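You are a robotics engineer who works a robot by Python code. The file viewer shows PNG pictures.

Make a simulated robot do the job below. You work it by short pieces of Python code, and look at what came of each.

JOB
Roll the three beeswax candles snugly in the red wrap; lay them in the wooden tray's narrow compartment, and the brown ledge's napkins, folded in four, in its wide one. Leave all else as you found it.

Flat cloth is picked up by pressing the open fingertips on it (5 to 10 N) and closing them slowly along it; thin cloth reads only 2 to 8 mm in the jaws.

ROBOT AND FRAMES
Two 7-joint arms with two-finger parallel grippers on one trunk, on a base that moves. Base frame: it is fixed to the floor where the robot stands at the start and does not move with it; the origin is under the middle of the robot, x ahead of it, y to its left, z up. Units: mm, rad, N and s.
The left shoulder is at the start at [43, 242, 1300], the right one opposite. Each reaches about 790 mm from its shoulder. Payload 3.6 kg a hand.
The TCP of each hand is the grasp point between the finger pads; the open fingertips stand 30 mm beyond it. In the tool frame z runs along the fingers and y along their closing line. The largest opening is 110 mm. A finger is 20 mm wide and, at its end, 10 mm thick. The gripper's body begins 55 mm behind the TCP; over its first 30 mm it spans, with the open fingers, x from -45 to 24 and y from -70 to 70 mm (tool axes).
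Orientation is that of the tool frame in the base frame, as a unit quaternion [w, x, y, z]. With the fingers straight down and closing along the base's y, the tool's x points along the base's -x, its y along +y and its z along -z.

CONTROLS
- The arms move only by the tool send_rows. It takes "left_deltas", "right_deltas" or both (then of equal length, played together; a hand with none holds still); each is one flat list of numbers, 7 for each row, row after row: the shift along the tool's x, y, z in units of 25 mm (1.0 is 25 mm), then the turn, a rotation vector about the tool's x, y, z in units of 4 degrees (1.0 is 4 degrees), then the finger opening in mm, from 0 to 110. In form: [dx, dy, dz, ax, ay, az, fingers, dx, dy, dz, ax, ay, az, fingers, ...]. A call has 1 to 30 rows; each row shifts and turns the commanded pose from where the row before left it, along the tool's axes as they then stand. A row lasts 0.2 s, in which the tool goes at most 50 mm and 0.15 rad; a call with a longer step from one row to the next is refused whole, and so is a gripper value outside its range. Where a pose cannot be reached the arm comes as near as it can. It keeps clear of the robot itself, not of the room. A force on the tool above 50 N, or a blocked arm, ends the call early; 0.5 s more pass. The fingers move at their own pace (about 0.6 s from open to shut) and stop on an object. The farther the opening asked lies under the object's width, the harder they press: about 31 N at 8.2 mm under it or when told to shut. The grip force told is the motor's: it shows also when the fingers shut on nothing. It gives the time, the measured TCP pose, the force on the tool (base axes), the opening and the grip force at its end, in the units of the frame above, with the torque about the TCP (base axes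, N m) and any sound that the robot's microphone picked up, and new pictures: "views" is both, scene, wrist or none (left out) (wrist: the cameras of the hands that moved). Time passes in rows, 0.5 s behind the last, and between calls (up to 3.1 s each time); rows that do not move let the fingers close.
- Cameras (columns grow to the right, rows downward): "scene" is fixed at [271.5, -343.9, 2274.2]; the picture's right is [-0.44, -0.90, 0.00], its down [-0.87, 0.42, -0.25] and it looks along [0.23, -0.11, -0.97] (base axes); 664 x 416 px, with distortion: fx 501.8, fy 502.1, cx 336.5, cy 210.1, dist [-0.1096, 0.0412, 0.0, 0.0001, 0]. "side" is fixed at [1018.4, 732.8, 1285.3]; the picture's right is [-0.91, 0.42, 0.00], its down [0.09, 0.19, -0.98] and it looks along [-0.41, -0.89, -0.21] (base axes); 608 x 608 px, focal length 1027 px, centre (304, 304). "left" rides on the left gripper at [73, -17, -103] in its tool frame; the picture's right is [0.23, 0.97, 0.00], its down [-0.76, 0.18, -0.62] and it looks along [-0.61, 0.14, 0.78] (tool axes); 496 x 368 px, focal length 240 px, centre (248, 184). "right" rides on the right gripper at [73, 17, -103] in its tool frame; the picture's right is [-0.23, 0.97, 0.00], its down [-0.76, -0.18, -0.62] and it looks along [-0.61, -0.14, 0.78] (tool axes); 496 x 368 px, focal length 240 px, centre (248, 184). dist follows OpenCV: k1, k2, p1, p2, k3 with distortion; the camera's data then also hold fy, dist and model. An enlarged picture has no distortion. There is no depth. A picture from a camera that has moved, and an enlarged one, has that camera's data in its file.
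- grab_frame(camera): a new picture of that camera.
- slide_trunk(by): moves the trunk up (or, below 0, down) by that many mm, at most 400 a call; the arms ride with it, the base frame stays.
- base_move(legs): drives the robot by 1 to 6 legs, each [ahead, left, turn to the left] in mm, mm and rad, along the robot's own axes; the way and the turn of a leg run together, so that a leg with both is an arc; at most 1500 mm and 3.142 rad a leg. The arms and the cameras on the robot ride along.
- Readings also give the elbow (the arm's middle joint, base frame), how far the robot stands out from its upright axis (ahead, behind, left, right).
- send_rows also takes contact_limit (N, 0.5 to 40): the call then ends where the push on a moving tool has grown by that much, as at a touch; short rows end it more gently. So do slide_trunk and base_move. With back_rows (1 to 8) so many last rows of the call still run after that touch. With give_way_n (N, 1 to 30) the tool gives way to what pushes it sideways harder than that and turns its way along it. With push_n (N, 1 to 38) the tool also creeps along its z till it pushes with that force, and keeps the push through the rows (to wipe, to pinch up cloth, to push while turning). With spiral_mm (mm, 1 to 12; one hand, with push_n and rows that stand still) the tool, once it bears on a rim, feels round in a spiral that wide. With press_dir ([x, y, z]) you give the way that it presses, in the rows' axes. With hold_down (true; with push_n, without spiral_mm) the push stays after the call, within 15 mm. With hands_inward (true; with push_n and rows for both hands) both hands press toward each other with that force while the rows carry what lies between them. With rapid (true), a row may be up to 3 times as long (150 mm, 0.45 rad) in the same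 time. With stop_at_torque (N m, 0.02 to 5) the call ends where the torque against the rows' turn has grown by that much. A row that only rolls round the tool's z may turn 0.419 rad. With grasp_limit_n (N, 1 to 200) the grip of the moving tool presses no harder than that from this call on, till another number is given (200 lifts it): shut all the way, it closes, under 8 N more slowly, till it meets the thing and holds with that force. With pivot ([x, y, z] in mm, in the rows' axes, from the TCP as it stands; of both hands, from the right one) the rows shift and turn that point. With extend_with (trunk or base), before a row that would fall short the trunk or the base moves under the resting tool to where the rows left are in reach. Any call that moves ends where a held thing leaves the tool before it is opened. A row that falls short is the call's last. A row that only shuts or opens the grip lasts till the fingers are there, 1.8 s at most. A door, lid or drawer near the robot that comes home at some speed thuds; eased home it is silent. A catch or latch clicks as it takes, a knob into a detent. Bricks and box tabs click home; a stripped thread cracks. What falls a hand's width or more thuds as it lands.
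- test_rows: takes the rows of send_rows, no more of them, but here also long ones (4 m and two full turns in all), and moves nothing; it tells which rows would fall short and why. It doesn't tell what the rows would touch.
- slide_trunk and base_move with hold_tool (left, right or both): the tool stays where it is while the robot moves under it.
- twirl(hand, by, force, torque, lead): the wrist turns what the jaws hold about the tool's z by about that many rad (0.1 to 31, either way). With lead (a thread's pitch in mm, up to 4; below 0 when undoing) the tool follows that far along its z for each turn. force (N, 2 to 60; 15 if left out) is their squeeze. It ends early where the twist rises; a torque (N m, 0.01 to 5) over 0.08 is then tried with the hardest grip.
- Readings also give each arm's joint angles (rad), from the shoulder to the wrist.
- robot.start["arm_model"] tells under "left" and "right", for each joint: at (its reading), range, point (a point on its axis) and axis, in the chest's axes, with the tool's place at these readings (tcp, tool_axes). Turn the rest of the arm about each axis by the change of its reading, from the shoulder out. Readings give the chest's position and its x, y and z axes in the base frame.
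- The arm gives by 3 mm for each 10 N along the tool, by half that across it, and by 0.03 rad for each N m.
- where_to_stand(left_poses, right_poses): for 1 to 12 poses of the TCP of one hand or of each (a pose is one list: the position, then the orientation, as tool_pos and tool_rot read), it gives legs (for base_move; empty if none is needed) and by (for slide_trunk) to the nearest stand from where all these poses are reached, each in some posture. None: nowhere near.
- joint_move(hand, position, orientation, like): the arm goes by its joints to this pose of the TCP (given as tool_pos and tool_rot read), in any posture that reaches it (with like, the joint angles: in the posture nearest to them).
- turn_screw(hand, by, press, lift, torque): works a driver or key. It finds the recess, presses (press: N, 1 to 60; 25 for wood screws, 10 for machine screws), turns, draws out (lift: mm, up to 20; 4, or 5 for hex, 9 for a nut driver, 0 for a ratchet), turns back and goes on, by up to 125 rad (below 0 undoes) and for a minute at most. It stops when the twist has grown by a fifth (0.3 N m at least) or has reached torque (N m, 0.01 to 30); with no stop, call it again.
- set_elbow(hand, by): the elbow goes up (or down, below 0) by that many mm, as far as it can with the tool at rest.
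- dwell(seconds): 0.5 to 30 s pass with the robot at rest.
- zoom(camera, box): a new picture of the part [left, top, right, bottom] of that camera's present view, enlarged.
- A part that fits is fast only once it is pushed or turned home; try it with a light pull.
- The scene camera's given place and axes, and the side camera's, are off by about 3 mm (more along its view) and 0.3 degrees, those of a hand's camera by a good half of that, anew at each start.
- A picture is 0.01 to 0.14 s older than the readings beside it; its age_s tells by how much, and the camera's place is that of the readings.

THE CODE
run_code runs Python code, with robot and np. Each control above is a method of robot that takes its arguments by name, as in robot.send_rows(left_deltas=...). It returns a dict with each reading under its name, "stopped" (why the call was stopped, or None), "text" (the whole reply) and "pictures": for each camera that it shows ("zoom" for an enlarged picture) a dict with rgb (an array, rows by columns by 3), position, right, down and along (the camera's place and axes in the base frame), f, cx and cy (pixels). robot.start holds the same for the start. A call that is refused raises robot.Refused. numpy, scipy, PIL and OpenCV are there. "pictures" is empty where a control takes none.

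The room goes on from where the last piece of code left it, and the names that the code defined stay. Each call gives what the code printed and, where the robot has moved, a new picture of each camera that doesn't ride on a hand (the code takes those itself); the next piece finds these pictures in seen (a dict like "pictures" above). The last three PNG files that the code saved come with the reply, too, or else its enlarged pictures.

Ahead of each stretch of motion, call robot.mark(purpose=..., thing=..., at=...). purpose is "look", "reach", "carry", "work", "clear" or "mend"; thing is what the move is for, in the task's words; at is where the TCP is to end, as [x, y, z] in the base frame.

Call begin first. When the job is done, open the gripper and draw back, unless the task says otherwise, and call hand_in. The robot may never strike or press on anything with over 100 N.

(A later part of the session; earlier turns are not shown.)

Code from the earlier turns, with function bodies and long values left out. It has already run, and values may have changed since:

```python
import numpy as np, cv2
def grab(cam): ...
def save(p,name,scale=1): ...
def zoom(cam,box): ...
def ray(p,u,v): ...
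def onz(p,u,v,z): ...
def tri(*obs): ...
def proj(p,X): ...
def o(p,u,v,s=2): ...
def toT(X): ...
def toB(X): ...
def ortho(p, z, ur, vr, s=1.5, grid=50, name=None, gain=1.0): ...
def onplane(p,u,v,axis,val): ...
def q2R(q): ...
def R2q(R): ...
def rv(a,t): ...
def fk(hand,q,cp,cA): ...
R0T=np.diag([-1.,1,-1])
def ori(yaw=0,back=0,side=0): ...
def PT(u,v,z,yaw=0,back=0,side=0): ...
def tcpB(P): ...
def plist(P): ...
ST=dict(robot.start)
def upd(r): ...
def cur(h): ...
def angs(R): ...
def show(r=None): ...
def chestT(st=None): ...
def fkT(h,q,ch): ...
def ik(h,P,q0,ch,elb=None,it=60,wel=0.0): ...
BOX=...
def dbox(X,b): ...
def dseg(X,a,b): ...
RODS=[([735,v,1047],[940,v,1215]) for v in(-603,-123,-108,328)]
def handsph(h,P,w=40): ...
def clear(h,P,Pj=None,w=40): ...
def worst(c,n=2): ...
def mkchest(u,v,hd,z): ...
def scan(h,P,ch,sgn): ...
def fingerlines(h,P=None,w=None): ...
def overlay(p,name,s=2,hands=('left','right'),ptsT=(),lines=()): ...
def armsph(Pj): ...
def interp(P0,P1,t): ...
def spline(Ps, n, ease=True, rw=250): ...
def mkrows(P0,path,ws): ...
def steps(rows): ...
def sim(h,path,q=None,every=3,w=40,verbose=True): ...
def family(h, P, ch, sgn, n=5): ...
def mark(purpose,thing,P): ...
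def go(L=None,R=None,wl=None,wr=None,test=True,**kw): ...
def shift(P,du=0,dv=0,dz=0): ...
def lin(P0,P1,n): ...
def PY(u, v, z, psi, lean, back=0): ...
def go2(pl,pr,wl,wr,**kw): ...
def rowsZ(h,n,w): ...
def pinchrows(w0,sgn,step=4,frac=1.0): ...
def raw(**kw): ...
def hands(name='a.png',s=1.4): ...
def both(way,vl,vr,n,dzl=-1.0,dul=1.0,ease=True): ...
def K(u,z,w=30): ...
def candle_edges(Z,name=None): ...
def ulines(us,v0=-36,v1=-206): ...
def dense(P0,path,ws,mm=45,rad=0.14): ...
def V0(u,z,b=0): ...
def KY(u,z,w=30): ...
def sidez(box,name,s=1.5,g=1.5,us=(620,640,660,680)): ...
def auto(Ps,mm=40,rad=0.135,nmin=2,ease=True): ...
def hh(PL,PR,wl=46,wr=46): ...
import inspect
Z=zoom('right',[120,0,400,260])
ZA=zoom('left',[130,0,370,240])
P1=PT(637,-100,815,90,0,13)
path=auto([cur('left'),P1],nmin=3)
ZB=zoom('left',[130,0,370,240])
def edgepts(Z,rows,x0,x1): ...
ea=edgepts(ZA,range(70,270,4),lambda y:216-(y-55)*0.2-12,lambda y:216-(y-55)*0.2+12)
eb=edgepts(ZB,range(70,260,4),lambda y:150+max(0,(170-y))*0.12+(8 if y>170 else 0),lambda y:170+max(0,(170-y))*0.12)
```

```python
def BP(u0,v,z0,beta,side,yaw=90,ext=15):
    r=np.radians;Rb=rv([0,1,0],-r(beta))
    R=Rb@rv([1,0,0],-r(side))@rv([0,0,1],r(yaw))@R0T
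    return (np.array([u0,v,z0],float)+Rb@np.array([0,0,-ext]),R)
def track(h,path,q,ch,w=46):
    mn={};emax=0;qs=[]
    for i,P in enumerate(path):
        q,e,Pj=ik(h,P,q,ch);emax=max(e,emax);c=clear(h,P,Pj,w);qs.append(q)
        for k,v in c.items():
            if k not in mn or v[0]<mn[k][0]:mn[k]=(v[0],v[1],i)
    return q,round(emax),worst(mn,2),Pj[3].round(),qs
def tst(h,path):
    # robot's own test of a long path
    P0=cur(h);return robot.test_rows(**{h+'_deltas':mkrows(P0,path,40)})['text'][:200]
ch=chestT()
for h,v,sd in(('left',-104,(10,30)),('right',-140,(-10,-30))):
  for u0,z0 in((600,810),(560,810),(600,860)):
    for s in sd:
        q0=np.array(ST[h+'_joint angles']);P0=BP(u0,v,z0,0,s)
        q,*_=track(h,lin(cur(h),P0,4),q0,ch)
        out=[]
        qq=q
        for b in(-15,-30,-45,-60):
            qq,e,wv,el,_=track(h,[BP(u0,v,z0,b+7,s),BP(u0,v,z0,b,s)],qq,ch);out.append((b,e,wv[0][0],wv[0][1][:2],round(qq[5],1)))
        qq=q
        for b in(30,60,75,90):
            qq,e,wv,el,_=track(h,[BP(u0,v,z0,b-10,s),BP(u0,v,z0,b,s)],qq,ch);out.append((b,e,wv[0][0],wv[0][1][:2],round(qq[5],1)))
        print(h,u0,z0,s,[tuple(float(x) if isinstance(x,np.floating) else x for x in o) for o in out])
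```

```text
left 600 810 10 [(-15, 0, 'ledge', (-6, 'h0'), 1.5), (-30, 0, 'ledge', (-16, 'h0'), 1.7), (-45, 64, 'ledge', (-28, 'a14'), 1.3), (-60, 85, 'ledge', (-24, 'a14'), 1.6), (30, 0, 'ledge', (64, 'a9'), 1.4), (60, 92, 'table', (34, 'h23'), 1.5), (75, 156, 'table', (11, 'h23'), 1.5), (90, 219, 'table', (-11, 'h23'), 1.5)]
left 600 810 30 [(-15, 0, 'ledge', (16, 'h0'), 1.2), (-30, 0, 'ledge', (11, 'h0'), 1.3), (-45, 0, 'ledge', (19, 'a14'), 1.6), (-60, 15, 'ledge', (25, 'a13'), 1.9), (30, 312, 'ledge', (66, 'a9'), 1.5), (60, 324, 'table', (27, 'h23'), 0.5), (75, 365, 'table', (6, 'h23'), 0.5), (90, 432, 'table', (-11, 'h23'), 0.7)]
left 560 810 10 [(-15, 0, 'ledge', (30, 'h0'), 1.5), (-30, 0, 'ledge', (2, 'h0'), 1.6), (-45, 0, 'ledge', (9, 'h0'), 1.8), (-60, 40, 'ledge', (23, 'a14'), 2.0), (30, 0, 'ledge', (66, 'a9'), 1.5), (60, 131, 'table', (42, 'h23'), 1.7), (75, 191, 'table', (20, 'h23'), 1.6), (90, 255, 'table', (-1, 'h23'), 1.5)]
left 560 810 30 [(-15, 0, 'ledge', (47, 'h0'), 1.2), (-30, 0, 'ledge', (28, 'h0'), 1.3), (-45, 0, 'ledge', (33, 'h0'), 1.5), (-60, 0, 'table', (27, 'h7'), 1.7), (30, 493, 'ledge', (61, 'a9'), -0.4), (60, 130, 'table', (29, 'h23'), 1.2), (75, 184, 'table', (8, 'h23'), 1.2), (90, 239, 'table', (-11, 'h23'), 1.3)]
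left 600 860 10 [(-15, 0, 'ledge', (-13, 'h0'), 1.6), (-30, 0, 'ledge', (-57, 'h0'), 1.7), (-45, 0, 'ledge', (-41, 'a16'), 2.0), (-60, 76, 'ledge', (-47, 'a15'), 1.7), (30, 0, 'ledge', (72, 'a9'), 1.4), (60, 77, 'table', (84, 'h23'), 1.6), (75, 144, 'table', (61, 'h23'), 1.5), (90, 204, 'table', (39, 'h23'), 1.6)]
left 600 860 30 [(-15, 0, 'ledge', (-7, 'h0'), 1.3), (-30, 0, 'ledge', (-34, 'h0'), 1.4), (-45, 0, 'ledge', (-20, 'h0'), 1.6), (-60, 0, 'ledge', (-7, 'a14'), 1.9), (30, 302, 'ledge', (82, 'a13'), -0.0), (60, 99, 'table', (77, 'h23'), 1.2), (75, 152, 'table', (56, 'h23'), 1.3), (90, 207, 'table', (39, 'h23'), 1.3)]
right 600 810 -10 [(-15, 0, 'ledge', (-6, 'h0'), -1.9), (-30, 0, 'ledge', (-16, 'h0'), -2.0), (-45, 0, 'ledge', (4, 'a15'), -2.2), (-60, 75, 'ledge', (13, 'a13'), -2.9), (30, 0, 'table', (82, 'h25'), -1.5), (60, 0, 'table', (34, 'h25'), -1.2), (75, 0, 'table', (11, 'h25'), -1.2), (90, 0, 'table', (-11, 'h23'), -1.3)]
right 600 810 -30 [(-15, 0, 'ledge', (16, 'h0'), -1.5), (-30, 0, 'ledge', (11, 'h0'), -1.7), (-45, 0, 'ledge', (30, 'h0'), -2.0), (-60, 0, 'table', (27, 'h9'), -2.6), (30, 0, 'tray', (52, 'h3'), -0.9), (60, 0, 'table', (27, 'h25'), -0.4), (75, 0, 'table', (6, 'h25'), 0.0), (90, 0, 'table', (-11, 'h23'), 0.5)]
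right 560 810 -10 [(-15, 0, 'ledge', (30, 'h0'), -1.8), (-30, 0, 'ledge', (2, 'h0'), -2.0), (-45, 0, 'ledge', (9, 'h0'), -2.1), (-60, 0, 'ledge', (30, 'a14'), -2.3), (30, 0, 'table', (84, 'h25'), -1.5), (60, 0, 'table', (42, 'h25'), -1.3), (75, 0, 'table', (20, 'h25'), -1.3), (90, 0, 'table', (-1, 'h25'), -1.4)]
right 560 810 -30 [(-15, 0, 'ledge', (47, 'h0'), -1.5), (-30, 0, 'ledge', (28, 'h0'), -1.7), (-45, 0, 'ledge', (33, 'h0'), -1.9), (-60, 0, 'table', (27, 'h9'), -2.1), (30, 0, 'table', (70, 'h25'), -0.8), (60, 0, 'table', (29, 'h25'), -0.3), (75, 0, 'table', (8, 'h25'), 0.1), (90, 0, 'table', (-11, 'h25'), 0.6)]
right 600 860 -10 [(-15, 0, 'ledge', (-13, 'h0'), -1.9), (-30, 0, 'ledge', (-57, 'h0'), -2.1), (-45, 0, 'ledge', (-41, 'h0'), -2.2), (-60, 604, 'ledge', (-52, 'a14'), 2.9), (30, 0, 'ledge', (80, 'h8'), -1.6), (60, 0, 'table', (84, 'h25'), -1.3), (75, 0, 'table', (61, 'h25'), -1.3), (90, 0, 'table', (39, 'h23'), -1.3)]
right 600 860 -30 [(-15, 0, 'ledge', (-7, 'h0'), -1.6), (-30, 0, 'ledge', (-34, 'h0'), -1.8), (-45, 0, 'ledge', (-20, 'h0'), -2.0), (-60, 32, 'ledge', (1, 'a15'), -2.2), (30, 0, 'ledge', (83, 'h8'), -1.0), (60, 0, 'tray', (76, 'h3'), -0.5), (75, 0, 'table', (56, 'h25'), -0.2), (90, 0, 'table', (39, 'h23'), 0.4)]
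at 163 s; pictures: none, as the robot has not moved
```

```python
for s in (0,13,25):
  for b in (40,50,60):
    P=BP(647,-100,782,b,s)
    print(s,b,tst('left',auto([cur('left'),P],mm=45,rad=.14)))
for s in (0,15):
    print('fam',s);family('left',BP(570,-100,810,60,s),ch,1);print(' neg');family('left',BP(570,-100,810,60,s),ch,-1)
q=sim('left',auto([cur('left'),BP(647,-100,782,50,13)]),every=1)
```

```text
0 40 every row is in reach
0 50 left hand would fall short: row 8, 9 (row 8: joint 2, 5 at its end (1 is at the shoulder); short by 5.0 mm and 0.07 rad; another posture of the arm reaches the last pose; with extend_with the robot lo
0 60 left hand would fall short: row 8, 9, 10 (row 8: joint 2, 5 at its end (1 is at the shoulder); short by 7.0 mm and 0.105 rad; another posture of the arm reaches the last pose; with extend_with the rob
13 40 every row is in reach
13 50 left hand would fall short: row 7, 8 (row 7: joint 2, 5 at its end (1 is at the shoulder); short by 7.0 mm and 0.087 rad; another posture of the arm reaches the last pose; with extend_with the robot l
13 60 left hand would fall short: row 7, 8, 9, 10 (row 7: joint 2, 5 at its end (1 is at the shoulder); short by 5.0 mm and 0.07 rad; another posture of the arm reaches the last pose; with extend_with the r
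25 40 left hand would fall short: row 6, 7 (row 6: joint 5 at its end (1 is at the shoulder); short by 7.0 mm and 0.087 rad; another posture of the arm reaches the last pose; with extend_with the robot look
25 50 left hand would fall short: row 7, 8, 9 (row 7: joint 2, 3, 5 at its end (1 is at the shoulder); short by 7.0 mm and 0.105 rad; another posture of the arm reaches the last pose; with extend_with the r
25 60 left hand would fall short: row 7, 8, 9, 10 (row 7: joint 2, 3, 5 at its end (1 is at the shoulder); short by 7.0 mm and 0.122 rad; another posture of the arm reaches the last pose; with extend_with t
fam 0
   elb [349. 186. 901.] [0.3, -0.17, -1.41, 1.52, 1.66, 1.84, -0.77] [('table', (41, 'h23'))]
   elb [477. 172. 963.] [0.82, -0.22, -1.92, 1.52, 2.01, 2.32, -0.58] [('table', (41, 'h23'))]
   elb [ 521.  133. 1028.] [1.12, -0.37, -2.2, 1.52, 2.43, 2.36, -0.25] [('table', (41, 'h23'))]
 neg
   elb [348. 186. 901.] [0.29, -0.17, -1.41, 1.52, -0.32, -1.84, -2.75] [('table', (41, 'h23'))]
   elb [ 516.  140. 1017.] [1.07, -0.34, -2.15, 1.52, 0.98, -2.37, -1.68] [('table', (41, 'h23'))]
fam 15
   elb [277. 219. 890.] [0.04, -0.07, -1.15, 1.71, 1.85, 1.22, -0.76] [('table', (35, 'h23'))]
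   elb [482. 231. 951.] [0.81, -0.03, -1.89, 1.71, 2.09, 1.94, -0.4] [('table', (35, 'h23'))]
   elb [ 544.  174. 1034.] [1.18, -0.23, -2.25, 1.71, 2.41, 2.08, -0.04] [('table', (35, 'h23'))]
 neg
   elb [357. 243. 893.] [0.32, 0.02, -1.42, 1.71, -0.35, -1.53, -2.9] [('table', (35, 'h23'))]
   elb [524. 204. 995.] [1.02, -0.12, -2.1, 1.71, 0.48, -2.05, -1.98] [('table', (35, 'h23'))]
   elb [ 551.  154. 1058.] [1.27, -0.3, -2.33, 1.71, 0.79, -2.08, -1.64] [('table', (35, 'h23'))]
0 [ 638. -100.  812.] e0 elb [ 584.  229. 1085.] [1.34, -0.03, -1.71, 1.44, -2.36, 1.39, -0.44] [('ledge', (13, 'h0')), ('rod', (68, 'h0'))]
1 [ 640. -100.  808.] e0 elb [ 584.  230. 1084.] [1.34, -0.03, -1.75, 1.49, -2.47, 1.37, -0.35] [('ledge', (30, 'h0')), ('rod', (84, 'h0'))]
2 [ 643. -100.  802.] e0 elb [ 584.  229. 1083.] [1.35, -0.03, -1.81, 1.53, -2.6, 1.36, -0.24] [('ledge', (51, 'h0')), ('rod', (104, 'h0'))]
3 [ 646. -100.  797.] e0 elb [ 583.  225. 1082.] [1.35, -0.04, -1.87, 1.57, -2.76, 1.37, -0.13] [('ledge', (61, 'a9')), ('table', (94, 'h23'))]
4 [ 649. -100.  791.] e0 elb [ 591.  197. 1123.] [1.5, -0.15, -2.12, 1.59, -2.78, 1.25, 0.19] [('ledge', (68, 'a11')), ('table', (77, 'h23'))]
5 [ 652. -100.  785.] e0 elb [ 582.  146. 1166.] [1.66, -0.34, -2.38, 1.6, -2.78, 1.16, 0.56] [('table', (60, 'h23')), ('ledge', (86, 'a12'))]
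6 [ 655. -100.  780.] e7 elb [ 574.  130. 1162.] [1.65, -0.4, -2.44, 1.57, -2.86, 1.23, 0.61] [('table', (44, 'h23')), ('ledge', (93, 'a12'))]
7 [ 657. -100.  775.] e27 elb [ 573.  129. 1155.] [1.63, -0.4, -2.43, 1.54, -2.86, 1.26, 0.56] [('table', (31, 'h23')), ('ledge', (92, 'a12'))]
8 [ 658. -100.  772.] e41 elb [ 572.  129. 1151.] [1.61, -0.4, -2.43, 1.52, -2.86, 1.27, 0.52] [('table', (22, 'h23')), ('ledge', (90, 'a11'))]
left min [('ledge', (13, 'h0', 0)), ('table', (22, 'h23', 8)), ('rod', (68, 'h0', 0)), ('bin', (146, 'h7', 0))]
at 163 s; pictures: scene, side
```

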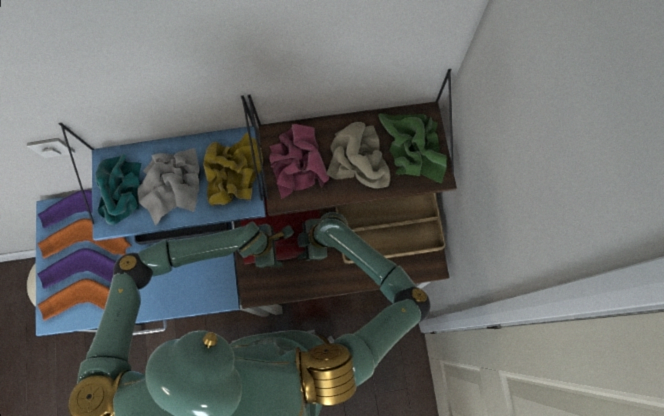

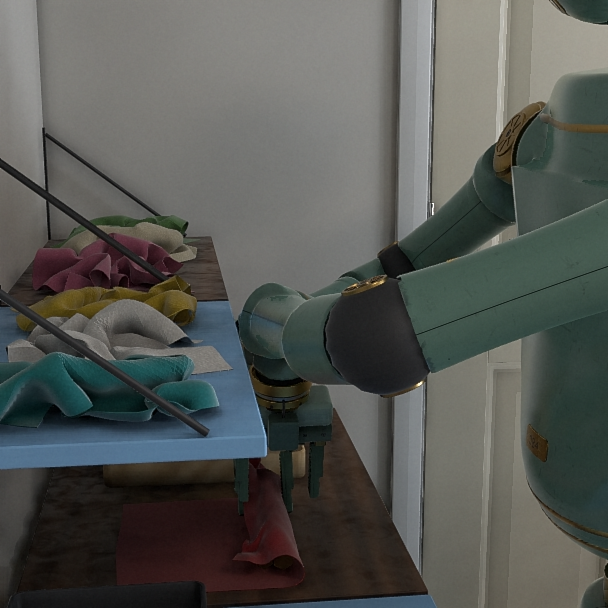

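```python
def OB(beta,side,yaw=90):
    r=np.radians;return rv([0,1,0],-r(beta))@rv([1,0,0],-r(side))@rv([0,0,1],r(yaw))@R0T
def LW(Ru,Rz,v,beta,side,w,off=5.5):
    b=np.radians(beta);return (np.array([Ru+w/2*np.cos(b)-off,v,Rz+w/2*np.sin(b)]),OB(beta,side))
def hh2(PL,PR,wl,wr): return hh(shift(PL,0,-9,0),PR,wl,wr)
PA=LW(618,771,-102,40,10,66)
p1=auto([cur('left'),PA],rad=.13)
wipe=[LW(629.5,771-4.5*t,-102-4*t,40*(1-t),10+15*t,45) for t in np.linspace(0,1,9)]
q=sim('left',p1+wipe,every=2,w=60)
print([hh2(P,cur('right'),66,42)[0] for P in p1],[hh2(P,cur('right'),46,42)[0] for P in wipe])
print(tst('left',p1+wipe))
for u0 in(545,560):
  for s in(25,30):
    pp=lin(wipe[-1],BP(u0,-106,810,0,s),4)+[BP(u0,-106,810,b,s) for b in np.arange(-7.5,-61,-7.5)]
    print(u0,s,track('left',pp,q,ch)[1:4],tst('left',p1+wipe+pp))
    pr=[shift(cur('right'),0,-20,50),BP(u0,-141,810,60,-s,ext=-40)]
    pr=auto([cur('right')]+pr)+[BP(u0,-141,810,b,-s) for b in np.arange(60,-61,-7.5)]
    print('   R',track('right',pr,np.array(ST['right_joint angles']),ch)[1:4],tst('right',[pr[0]]+pr[2::2]),hh2(pp[-1],BP(u0,-141,810,60,-s),46,56))
```

```text
0 [ 637. -100.  813.] e0 elb [ 585.  229. 1086.] [1.35, -0.03, -1.72, 1.45, -2.37, 1.39, -0.42] [('ledge', (15, 'h0')), ('rod', (70, 'h0'))]
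2 [ 637. -101.  806.] e0 elb [ 585.  223. 1088.] [1.37, -0.05, -1.83, 1.56, -2.64, 1.4, -0.19] [('ledge', (60, 'a11')), ('table', (109, 'h28'))]
4 [ 637. -102.  798.] e0 elb [ 588.  182. 1129.] [1.52, -0.2, -2.13, 1.62, -2.81, 1.36, 0.21] [('ledge', (75, 'a10')), ('table', (82, 'h23'))]
6 [ 638. -102.  792.] e0 elb [ 573.  128. 1162.] [1.65, -0.4, -2.37, 1.62, -2.85, 1.35, 0.53] [('table', (61, 'h23')), ('ledge', (100, 'a11'))]
8 [ 642. -102.  783.] e0 elb [ 581.  147. 1156.] [1.62, -0.33, -2.34, 1.6, -2.8, 1.23, 0.49] [('table', (60, 'h23')), ('ledge', (88, 'a11'))]
10 [ 644. -104.  779.] e0 elb [ 592.  180. 1150.] [1.6, -0.21, -2.26, 1.57, -2.63, 1.01, 0.38] [('ledge', (69, 'a12')), ('table', (69, 'h23'))]
12 [ 646. -104.  774.] e0 elb [ 597.  204. 1143.] [1.58, -0.13, -2.2, 1.51, -2.36, 0.82, 0.21] [('ledge', (49, 'a13')), ('table', (76, 'h28'))]
14 [ 646. -106.  769.] e0 elb [ 597.  219. 1132.] [1.54, -0.08, -2.15, 1.41, -1.98, 0.68, -0.1] [('ledge', (27, 'a14')), ('table', (78, 'h28'))]
15 [ 646. -106.  766.] e0 elb [ 596.  226. 1121.] [1.5, -0.05, -2.12, 1.34, -1.77, 0.67, -0.31] [('ledge', (17, 'a14')), ('table', (78, 'h27'))]
left min [('ledge', (15, 'h0', 0)), ('table', (54, 'h23', 7)), ('rod', (70, 'h0', 0)), ('bin', (101, 'h7', 15))]
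[41, 42, 43, 48, 46, 43, 43] [38, 39, 41, 41, 40, 39, 38, 39, 39]
every row is in reach
545 25 (0, [('ledge', (18, 'a14', 8)), ('table', (29, 'h7', 11))], array([ 560.,  188., 1052.])) every row is in reach
   R (0, [('ledge', (-3, 'h0', 1)), ('table', (29, 'h9', 28))], array([ 486., -385., 1017.])) every row is in reach (16, 30, 41)
545 30 (0, [('ledge', (24, 'a14', 8)), ('table', (27, 'h7', 11))], array([ 564.,  213., 1048.])) every row is in reach
   R (0, [('ledge', (-3, 'h0', 1)), ('table', (27, 'h9', 28))], array([ 480., -397., 1022.])) every row is in reach (17, 30, 41)
560 25 (0, [('ledge', (10, 'a14', 8)), ('table', (29, 'h7', 11))], array([ 555.,  172., 1052.])) every row is in reach
   R (0, [('ledge', (-3, 'h0', 1)), ('table', (29, 'h9', 28))], array([ 497., -376., 1020.])) every row is in reach (16, 30, 41)
560 30 (0, [('ledge', (16, 'a14', 8)), ('table', (27, 'h7', 11))], array([ 562.,  200., 1048.])) every row is in reach
   R (0, [('ledge', (-3, 'h0', 1)), ('table', (27, 'h9', 28))], array([ 490., -388., 1024.])) every row is in reach (17, 30, 41)
at 163 s; pictures: scene, side
```

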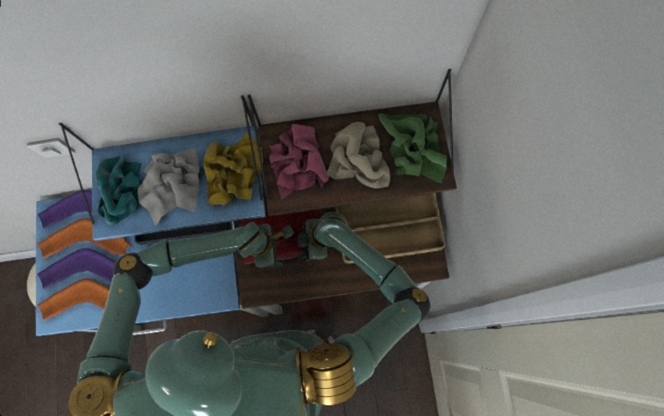

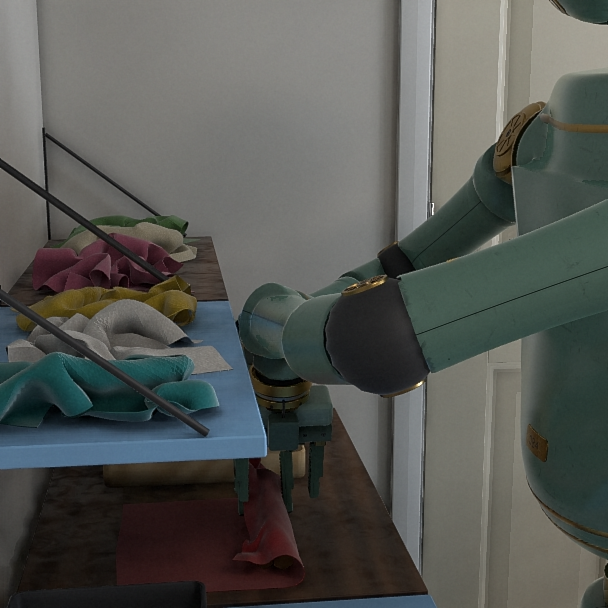

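```python
PA=LW(617,772,-103,37,6,68)
p1=auto([cur('left'),PA],rad=.13)
print([hh2(P,cur('right'),68,42)[0] for P in p1])
q=sim('left',p1,every=3,w=68)
mark('reach','red wrap round the candles',PA)
r=go(L=p1,wl=70)
sidez([200,450,340,590],'s.png',s=1.5,g=1.8,us=(620,640,660,680,700))
Z=zoom('left',[130,0,370,240]);save(Z,'l.png',1.5)
```

```text
[40, 38, 37, 39, 39, 33, 31]
0 [ 637. -101.  813.] e0 elb [ 585.  227. 1086.] [1.35, -0.04, -1.72, 1.44, -2.36, 1.4, -0.43] [('ledge', (14, 'h0')), ('rod', (68, 'h0'))]
3 [ 638. -102.  802.] e0 elb [ 584.  206. 1093.] [1.39, -0.11, -1.9, 1.56, -2.75, 1.46, -0.11] [('ledge', (64, 'a9')), ('table', (98, 'h28'))]
6 [ 639. -103.  792.] e0 elb [ 575.  138. 1146.] [1.58, -0.36, -2.27, 1.56, -2.8, 1.42, 0.34] [('table', (68, 'h23')), ('ledge', (93, 'a11'))]
left min [('ledge', (14, 'h0', 0)), ('table', (68, 'h23', 6)), ('rod', (68, 'h0', 0)), ('bin', (148, 'h7', 0))]
stopped: None t 165.1
l tip [ 638.8 -102.8  792. ] yaw/back/side [85.3 37.2  7.4] w 69.8 gf 0.0 F [ 0.1 -0.3  0.2] elb [ 577.  146. 1132.] q [1.54, -0.32, -2.23, 1.56, -2.87, 1.49, 0.27]
r tip [ 649.3 -169.5  767.3] yaw/back/side [ 89.9  -0.1 -27.6] w 42.2 gf 30.8 F [-0.3  0.6  0.3] elb [ 419. -439. 1015.] q [0.65, 0.86, -0.92, 1.76, 1.7, -1.36, -0.58]
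["left joints allow a turn about the tool's z of: [3.316, -2.618]"]
left err [ 0.2  0.2 -0.5] [('table', (67, 'h23')), ('ledge', (87, 'a10')), ('tray', (162, 'h3'))]
at 165 s; pictures: scene, side, s.png, l.png
```

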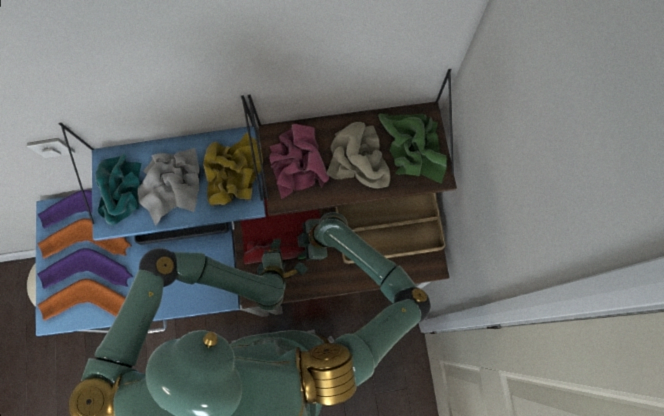

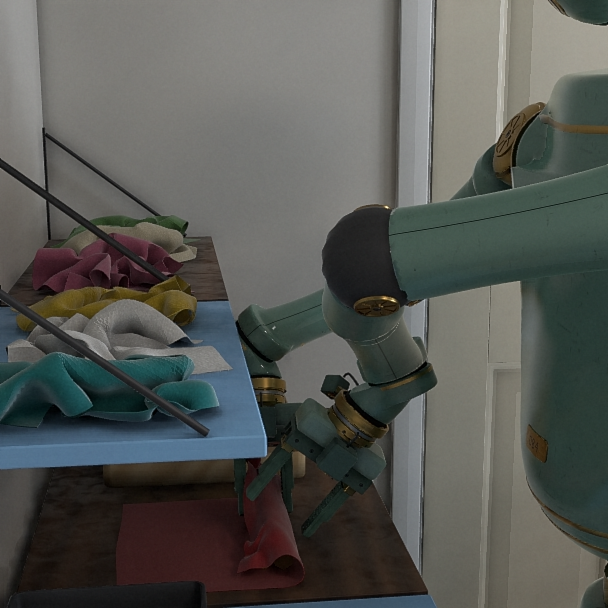

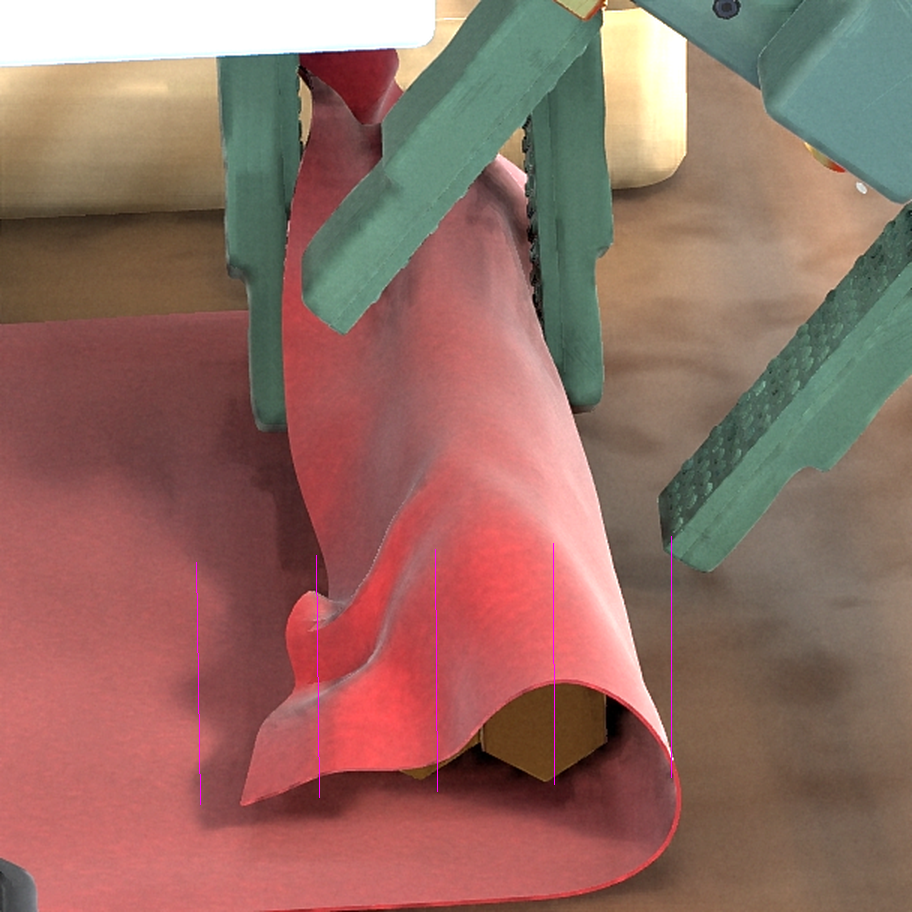

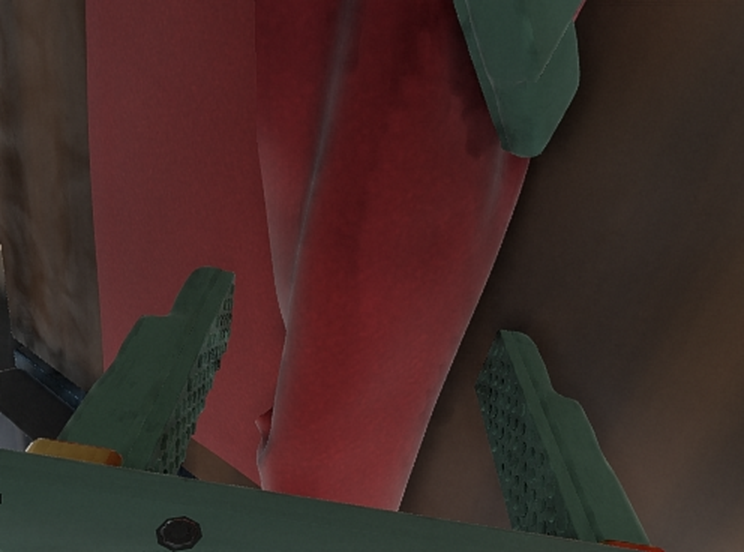

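```python
Zs=zoom('side',[200,450,340,590]);Zs['rgb']=np.clip(Zs['rgb']*1.8,0,255).astype(np.uint8)
def tipc(h,off=(0,0,0)):
    P=cur(h);w=ST[h+'_grip_width'];return [P[0]+np.array(off)+P[1]@np.array([x,sg*w/2,0]) for sg in(-1,1) for x in(-10,10)]
def hexl(c,v,a0=30):
    p=[np.array([c[0]+12.35*np.cos(np.radians(a0+60*k)),v,c[1]+12.35*np.sin(np.radians(a0+60*k))]) for k in range(7)];return list(zip(p,p[1:]))
L=[]
for v in(-32,-105):
    for c in((642,768.4),(663.4,768.4),(652.7,786.9)):L+=hexl(c,v)
overlay(Zs,'s.png',1.5,hands=(),ptsT=tipc('left')+tipc('right'),lines=L)
print(np.array(tipc('left')),np.array(tipc('right')))
```

```text
[[ 667.2  -93.   812.4]
 [ 665.9 -112.8  814. ]
 [ 611.8  -92.7  770. ]
 [ 610.4 -112.6  771.6]] [[ 670.4 -160.7  771.9]
 [ 670.4 -178.4  762.6]
 [ 628.2 -160.7  772. ]
 [ 628.2 -178.4  762.7]]
at 165 s; pictures: s.png
```

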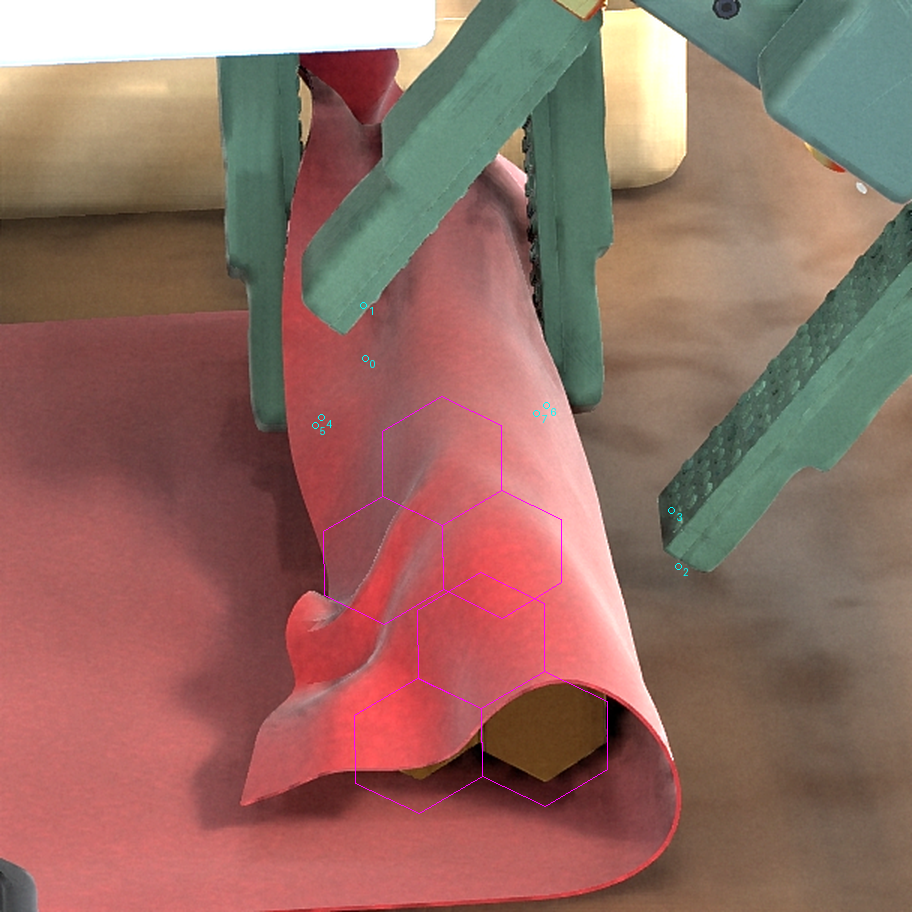

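```python
Z=zoom('right',[170,70,290,190]);Z['rgb']=np.clip(Z['rgb']*2.0,0,255).astype(np.uint8)
L=[]
for v in(-200,-210):L+=hexl((659.7,773.4),v)
overlay(Z,'r.png',2,hands=(),ptsT=tipc('right'),lines=L)
print(toT(Z['position']))
```

```text
[ 631.2 -296.7  852.2]
at 165 s; pictures: r.png
```

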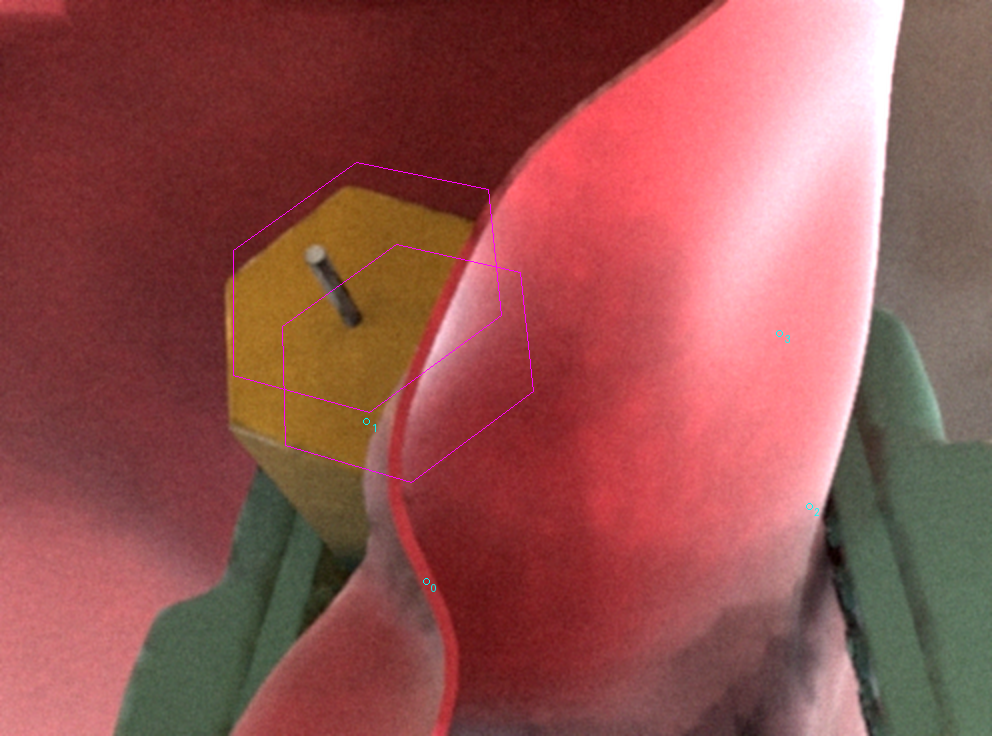

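```python
from scipy.optimize import least_squares
obs={-30:(226,292),-90:(348,186),30:(231,427),None:(355,322)}
def f(x,R=12.35):
    o=[]
    for a,p in obs.items():
        X=np.array(x[:3])+(0 if a is None else R*np.array([np.cos(np.radians(a+x[3])),0,np.sin(np.radians(a+x[3]))]))
        o+=list(proj(Z,toB([X]))[0]*2-np.array(p))
    return o
s=least_squares(f,[659,-210,775,0]);print(s.x,np.round(s.fun))
```

```text
[ 658.4 -214.4  780.9    2.7] [-5. -1.  0.  6. -2. -3.  7. -3.]
at 165 s; pictures: none, as the robot has not moved
```

```python
PB=LW(629.5,772,-104,37,6,45,off=3)
path=lin(cur('left'),PB,5)+[PB]*3
mark('work','red wrap round the candles',LW(629.5,767,-108,0,25,45,off=5.2))
r=go(L=path,wl=[64,58,53,48,43,43,43,43],grasp_limit_n=3)
sidez([200,450,340,590],'s.png',s=1.5,g=1.8,us=())
Z=zoom('left',[130,0,370,240]);save(Z,'l.png',1.5)
```

```text
stopped: None t 167.1
l tip [ 644.5 -104.7  785.6] yaw/back/side [85.4 36.4  7.6] w 42.8 gf 2.2 F [-1.7 -0.1  0.5] elb [ 576.  148. 1126.] q [1.52, -0.32, -2.22, 1.52, -2.85, 1.45, 0.25]
r tip [ 649.7 -169.8  767.2] yaw/back/side [ 89.6   0.1 -27.5] w 42.2 gf 31.3 F [ 1.6  0.5 -0.1] elb [ 418. -439. 1015.] q [0.65, 0.87, -0.92, 1.76, 1.7, -1.36, -0.58]
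["left joints allow a turn about the tool's z of: [3.316, -2.618]"]
left err [-0.  -0.7  0. ] [('table', (61, 'h23')), ('ledge', (84, 'a10')), ('tray', (157, 'h3'))]
at 168 s; pictures: scene, side, s.png, l.png
```

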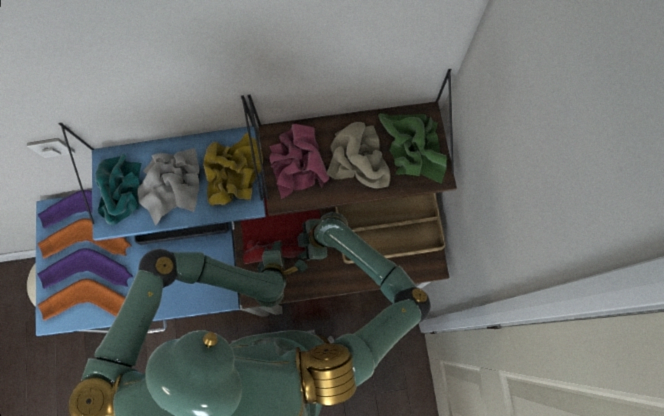

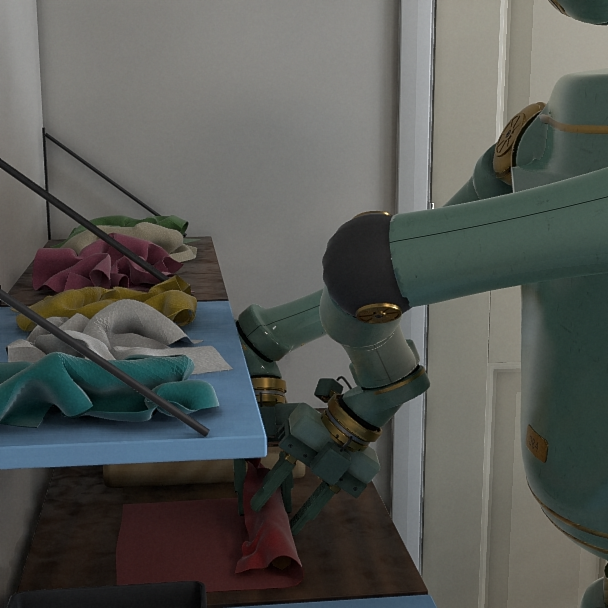

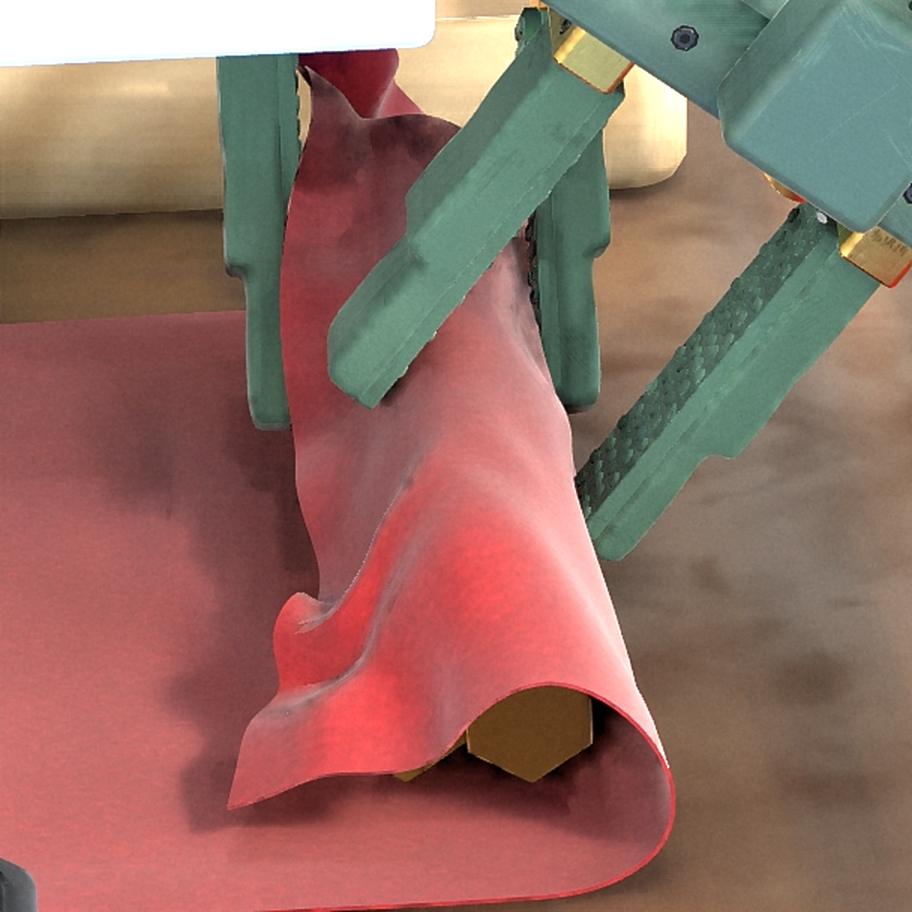

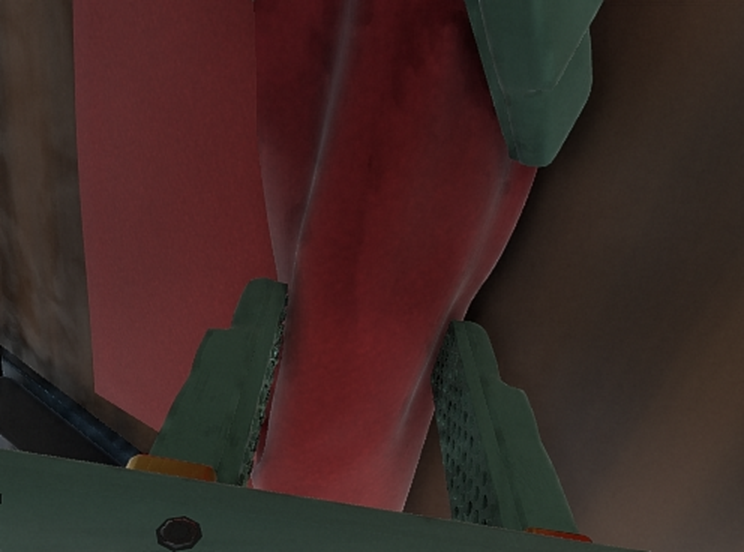

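```python
ts=np.linspace(0,1,11)[1:]
wipe=[LW(np.interp(t,[0,.1,.45,1],[629,628.2,628.2,630.2]),772-5*t,-104.5-3.5*t,37*(1-t),6+20*t,np.interp(t,[0,.45,1],[43,43,44]),off=3+2.2*t) for t in ts]
q=sim('left',wipe,every=3,w=46)
print([hh2(P,cur('right'),46,42)[0] for P in wipe])
r=go(L=wipe,wl=43)
sidez([200,450,340,590],'s.png',s=1.5,g=1.8,us=())
Z=zoom('left',[130,0,370,240]);save(Z,'l.png',1.5)
```

```text
0 [ 643. -105.  783.] e0 elb [ 580.  162. 1123.] [1.51, -0.27, -2.19, 1.54, -2.82, 1.39, 0.23] [('table', (64, 'h23')), ('ledge', (79, 'a10'))]
3 [ 644. -106.  778.] e0 elb [ 589.  202. 1112.] [1.47, -0.13, -2.07, 1.53, -2.65, 1.16, 0.1] [('ledge', (62, 'a11')), ('table', (74, 'h23'))]
6 [ 646. -107.  773.] e0 elb [ 589.  230. 1097.] [1.41, -0.03, -1.98, 1.47, -2.37, 0.97, -0.1] [('ledge', (45, 'a14')), ('table', (79, 'h23'))]
9 [ 647. -108.  767.] e0 elb [ 584.  247. 1079.] [1.34, 0.02, -1.88, 1.34, -2.02, 0.87, -0.41] [('ledge', (25, 'a14')), ('table', (77, 'h5'))]
left min [('ledge', (25, 'a14', 9)), ('table', (64, 'h23', 0)), ('rod', (97, 'h0', 9)), ('bin', (101, 'h7', 9))]
[26, 30, 35, 36, 35, 34, 35, 37, 37, 37]
stopped: None t 170.1
l tip [ 648.1 -108.   770.4] yaw/back/side [90.1  0.3 26.4] w 44.8 gf 4.7 F [-0.4  0.2  6.2] elb [ 585.  250. 1079.] q [1.34, 0.03, -1.87, 1.36, -2.03, 0.87, -0.4]
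r tip [ 649.2 -169.9  766.5] yaw/back/side [ 89.9  -0.  -27.6] w 42.5 gf 30.7 F [ 0.8 -0.2  0.1] elb [ 418. -439. 1015.] q [0.65, 0.86, -0.92, 1.75, 1.7, -1.36, -0.59]
["left joints allow a turn about the tool's z of: [2.618, -4.014]"]
left err [1.1 0.  3.4] [('ledge', (24, 'h0')), ('table', (80, 'h5')), ('rod', (97, 'h0'))]
at 170 s; pictures: scene, side, s.png, l.png
```

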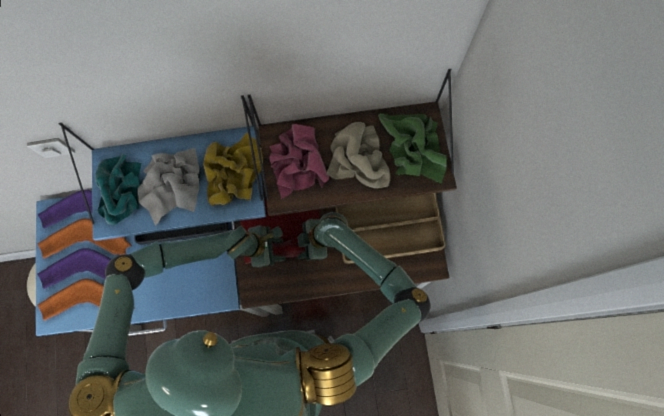

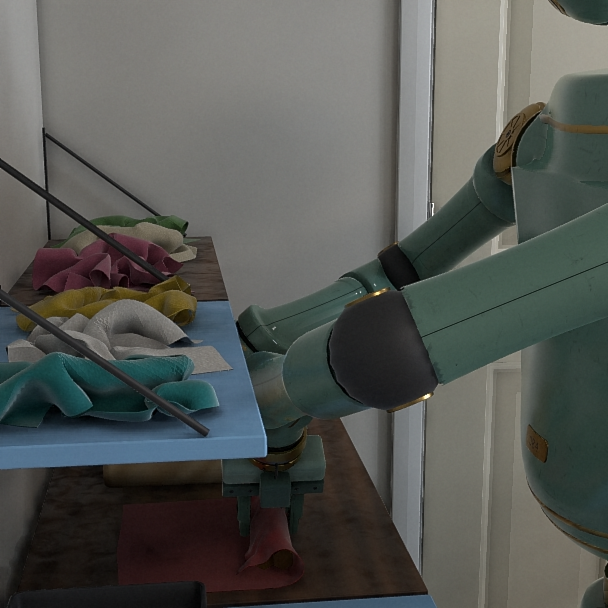

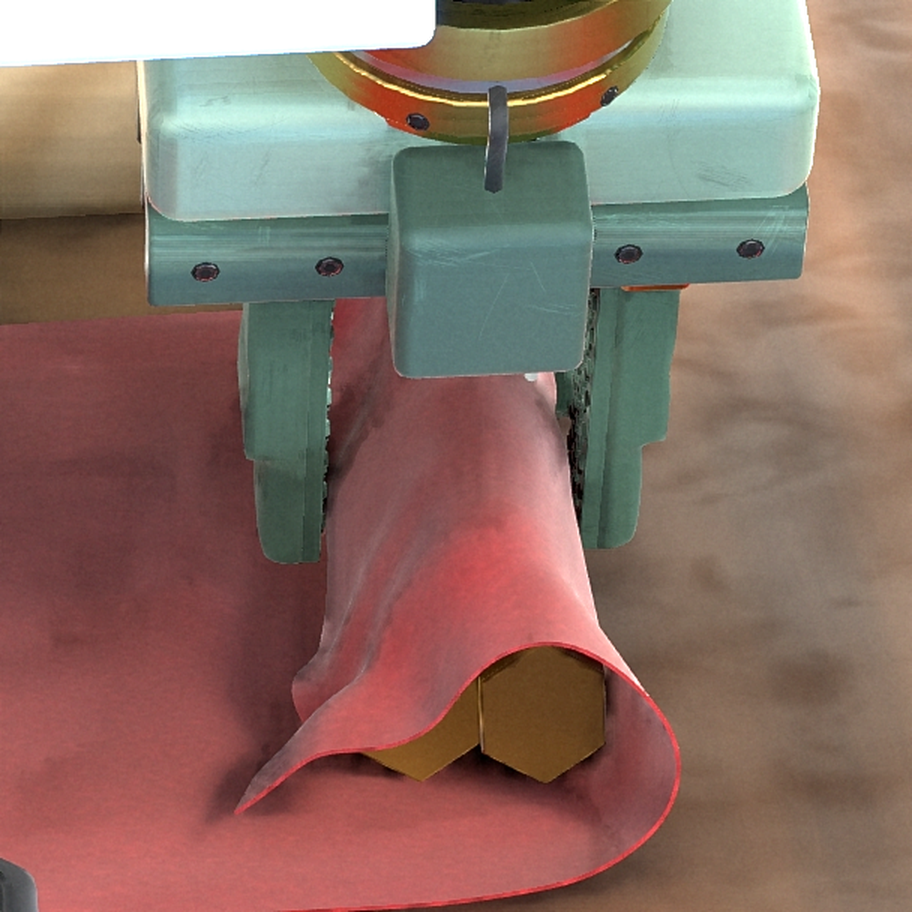

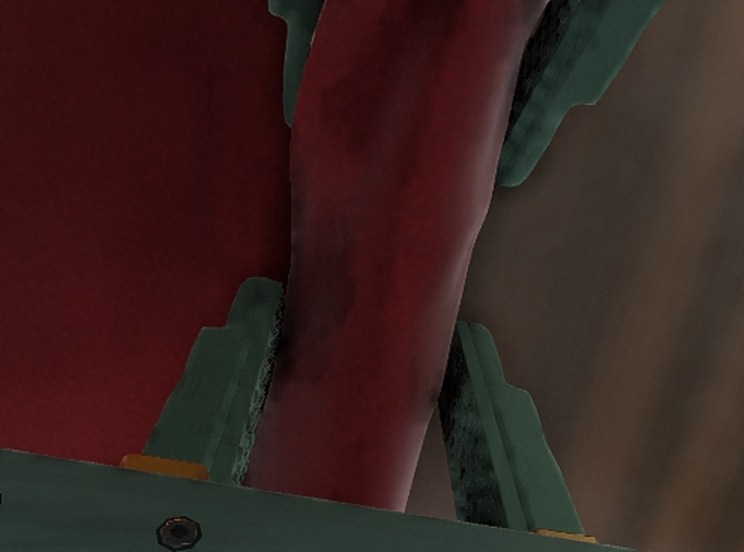

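```python
P=cur('left')
r=go(L=[shift(P,0,0,-1.5),shift(P,0,0,-3)],wl=43)
```

```text
stopped: None t 170.7
l tip [ 647.5 -108.   767.2] yaw/back/side [90.1  0.2 26.5] w 44.8 gf 4.6 F [-0.2  0.3  6.5] elb [ 583.  249. 1077.] q [1.34, 0.03, -1.88, 1.35, -2.03, 0.87, -0.4]
r tip [ 649.1 -169.8  766.4] yaw/back/side [ 89.9  -0.  -27.7] w 42.5 gf 30.6 F [ 0.7 -0.5  0.1] elb [ 418. -438. 1015.] q [0.65, 0.86, -0.92, 1.75, 1.7, -1.36, -0.59]
["left joints allow a turn about the tool's z of: [2.618, -4.014]"]
left err [-0.6 -0.  -0.3] [('ledge', (26, 'a14')), ('table', (76, 'h5')), ('rod', (99, 'h0'))]
at 171 s; pictures: scene, side
```

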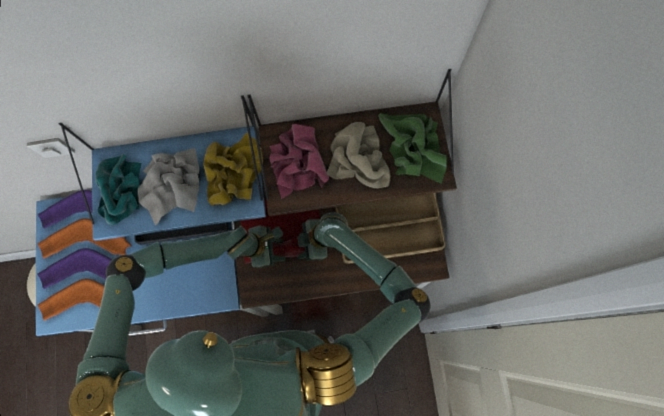

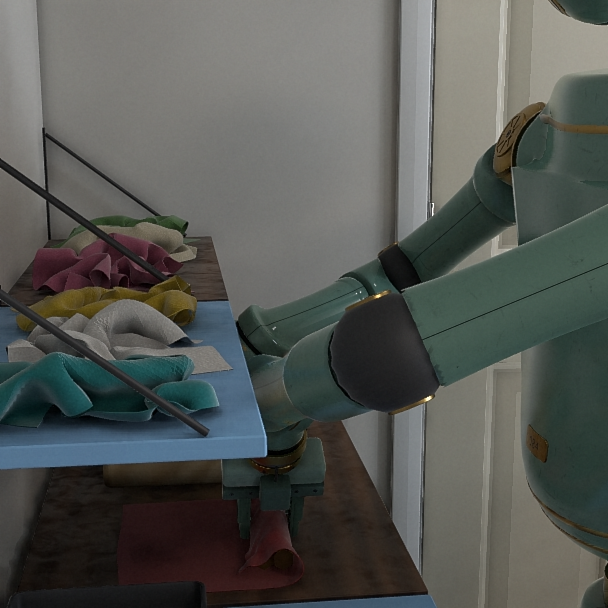

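```python
P=cur('left')
r=go(L=[P,P,P,shift(P,0,0,1.5),shift(P,0,0,3)],wl=0,grasp_limit_n=200)
PR=cur('right');P1=(np.array([650,-196,818.]),OB(14,-32))
path=[PR,shift(PR,3,-2,4)]+auto([shift(PR,3,-2,4),P1],nmin=4)
sim('right',path,every=2,w=90)
mark('clear','red wrap round the candles',P1)
```

```text
stopped: None t 172.2
l tip [ 647.8 -107.9  767.6] yaw/back/side [89.9  0.2 26.1] w 44.0 gf 28.9 F [-0.7  0.6  2.7] elb [ 583.  248. 1078.] q [1.34, 0.03, -1.88, 1.35, -2.03, 0.87, -0.41]
r tip [ 649.2 -169.9  766.9] yaw/back/side [ 90.1  -0.1 -27.5] w 42.5 gf 30.9 F [0.5 0.2 0.5] elb [ 419. -439. 1015.] q [0.65, 0.86, -0.92, 1.75, 1.7, -1.36, -0.58]
["left joints allow a turn about the tool's z of: [2.618, -4.014]"]
left err [ 0.2  0.1 -2.6] [('ledge', (25, 'a14')), ('table', (77, 'h5')), ('rod', (97, 'h0'))]
0 [ 649. -170.  767.] e0 elb [ 419. -438. 1015.] [0.65, 0.86, -0.92, 1.75, 1.7, -1.36, -0.59] [('ledge', (27, 'h0')), ('tray', (38, 'h3'))]
2 [ 652. -177.  780.] e0 elb [ 411. -448. 1022.] [0.63, 0.91, -0.89, 1.8, 1.7, -1.33, -0.61] [('ledge', (22, 'h0')), ('tray', (48, 'h3'))]
4 [ 650. -191.  809.] e0 elb [ 383. -473. 1041.] [0.53, 1.03, -0.8, 1.93, 1.64, -1.16, -0.72] [('ledge', (33, 'h0')), ('tray', (66, 'h3'))]
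5 [ 650. -196.  818.] e0 elb [ 374. -480. 1048.] [0.49, 1.07, -0.76, 1.97, 1.63, -1.1, -0.76] [('ledge', (39, 'h0')), ('tray', (71, 'h3'))]
right min [('ledge', (22, 'h0', 1)), ('tray', (38, 'h3', 0)), ('table', (76, 'h27', 0)), ('frame', (88, 'a9', 5))]
at 172 s; pictures: scene, side
```

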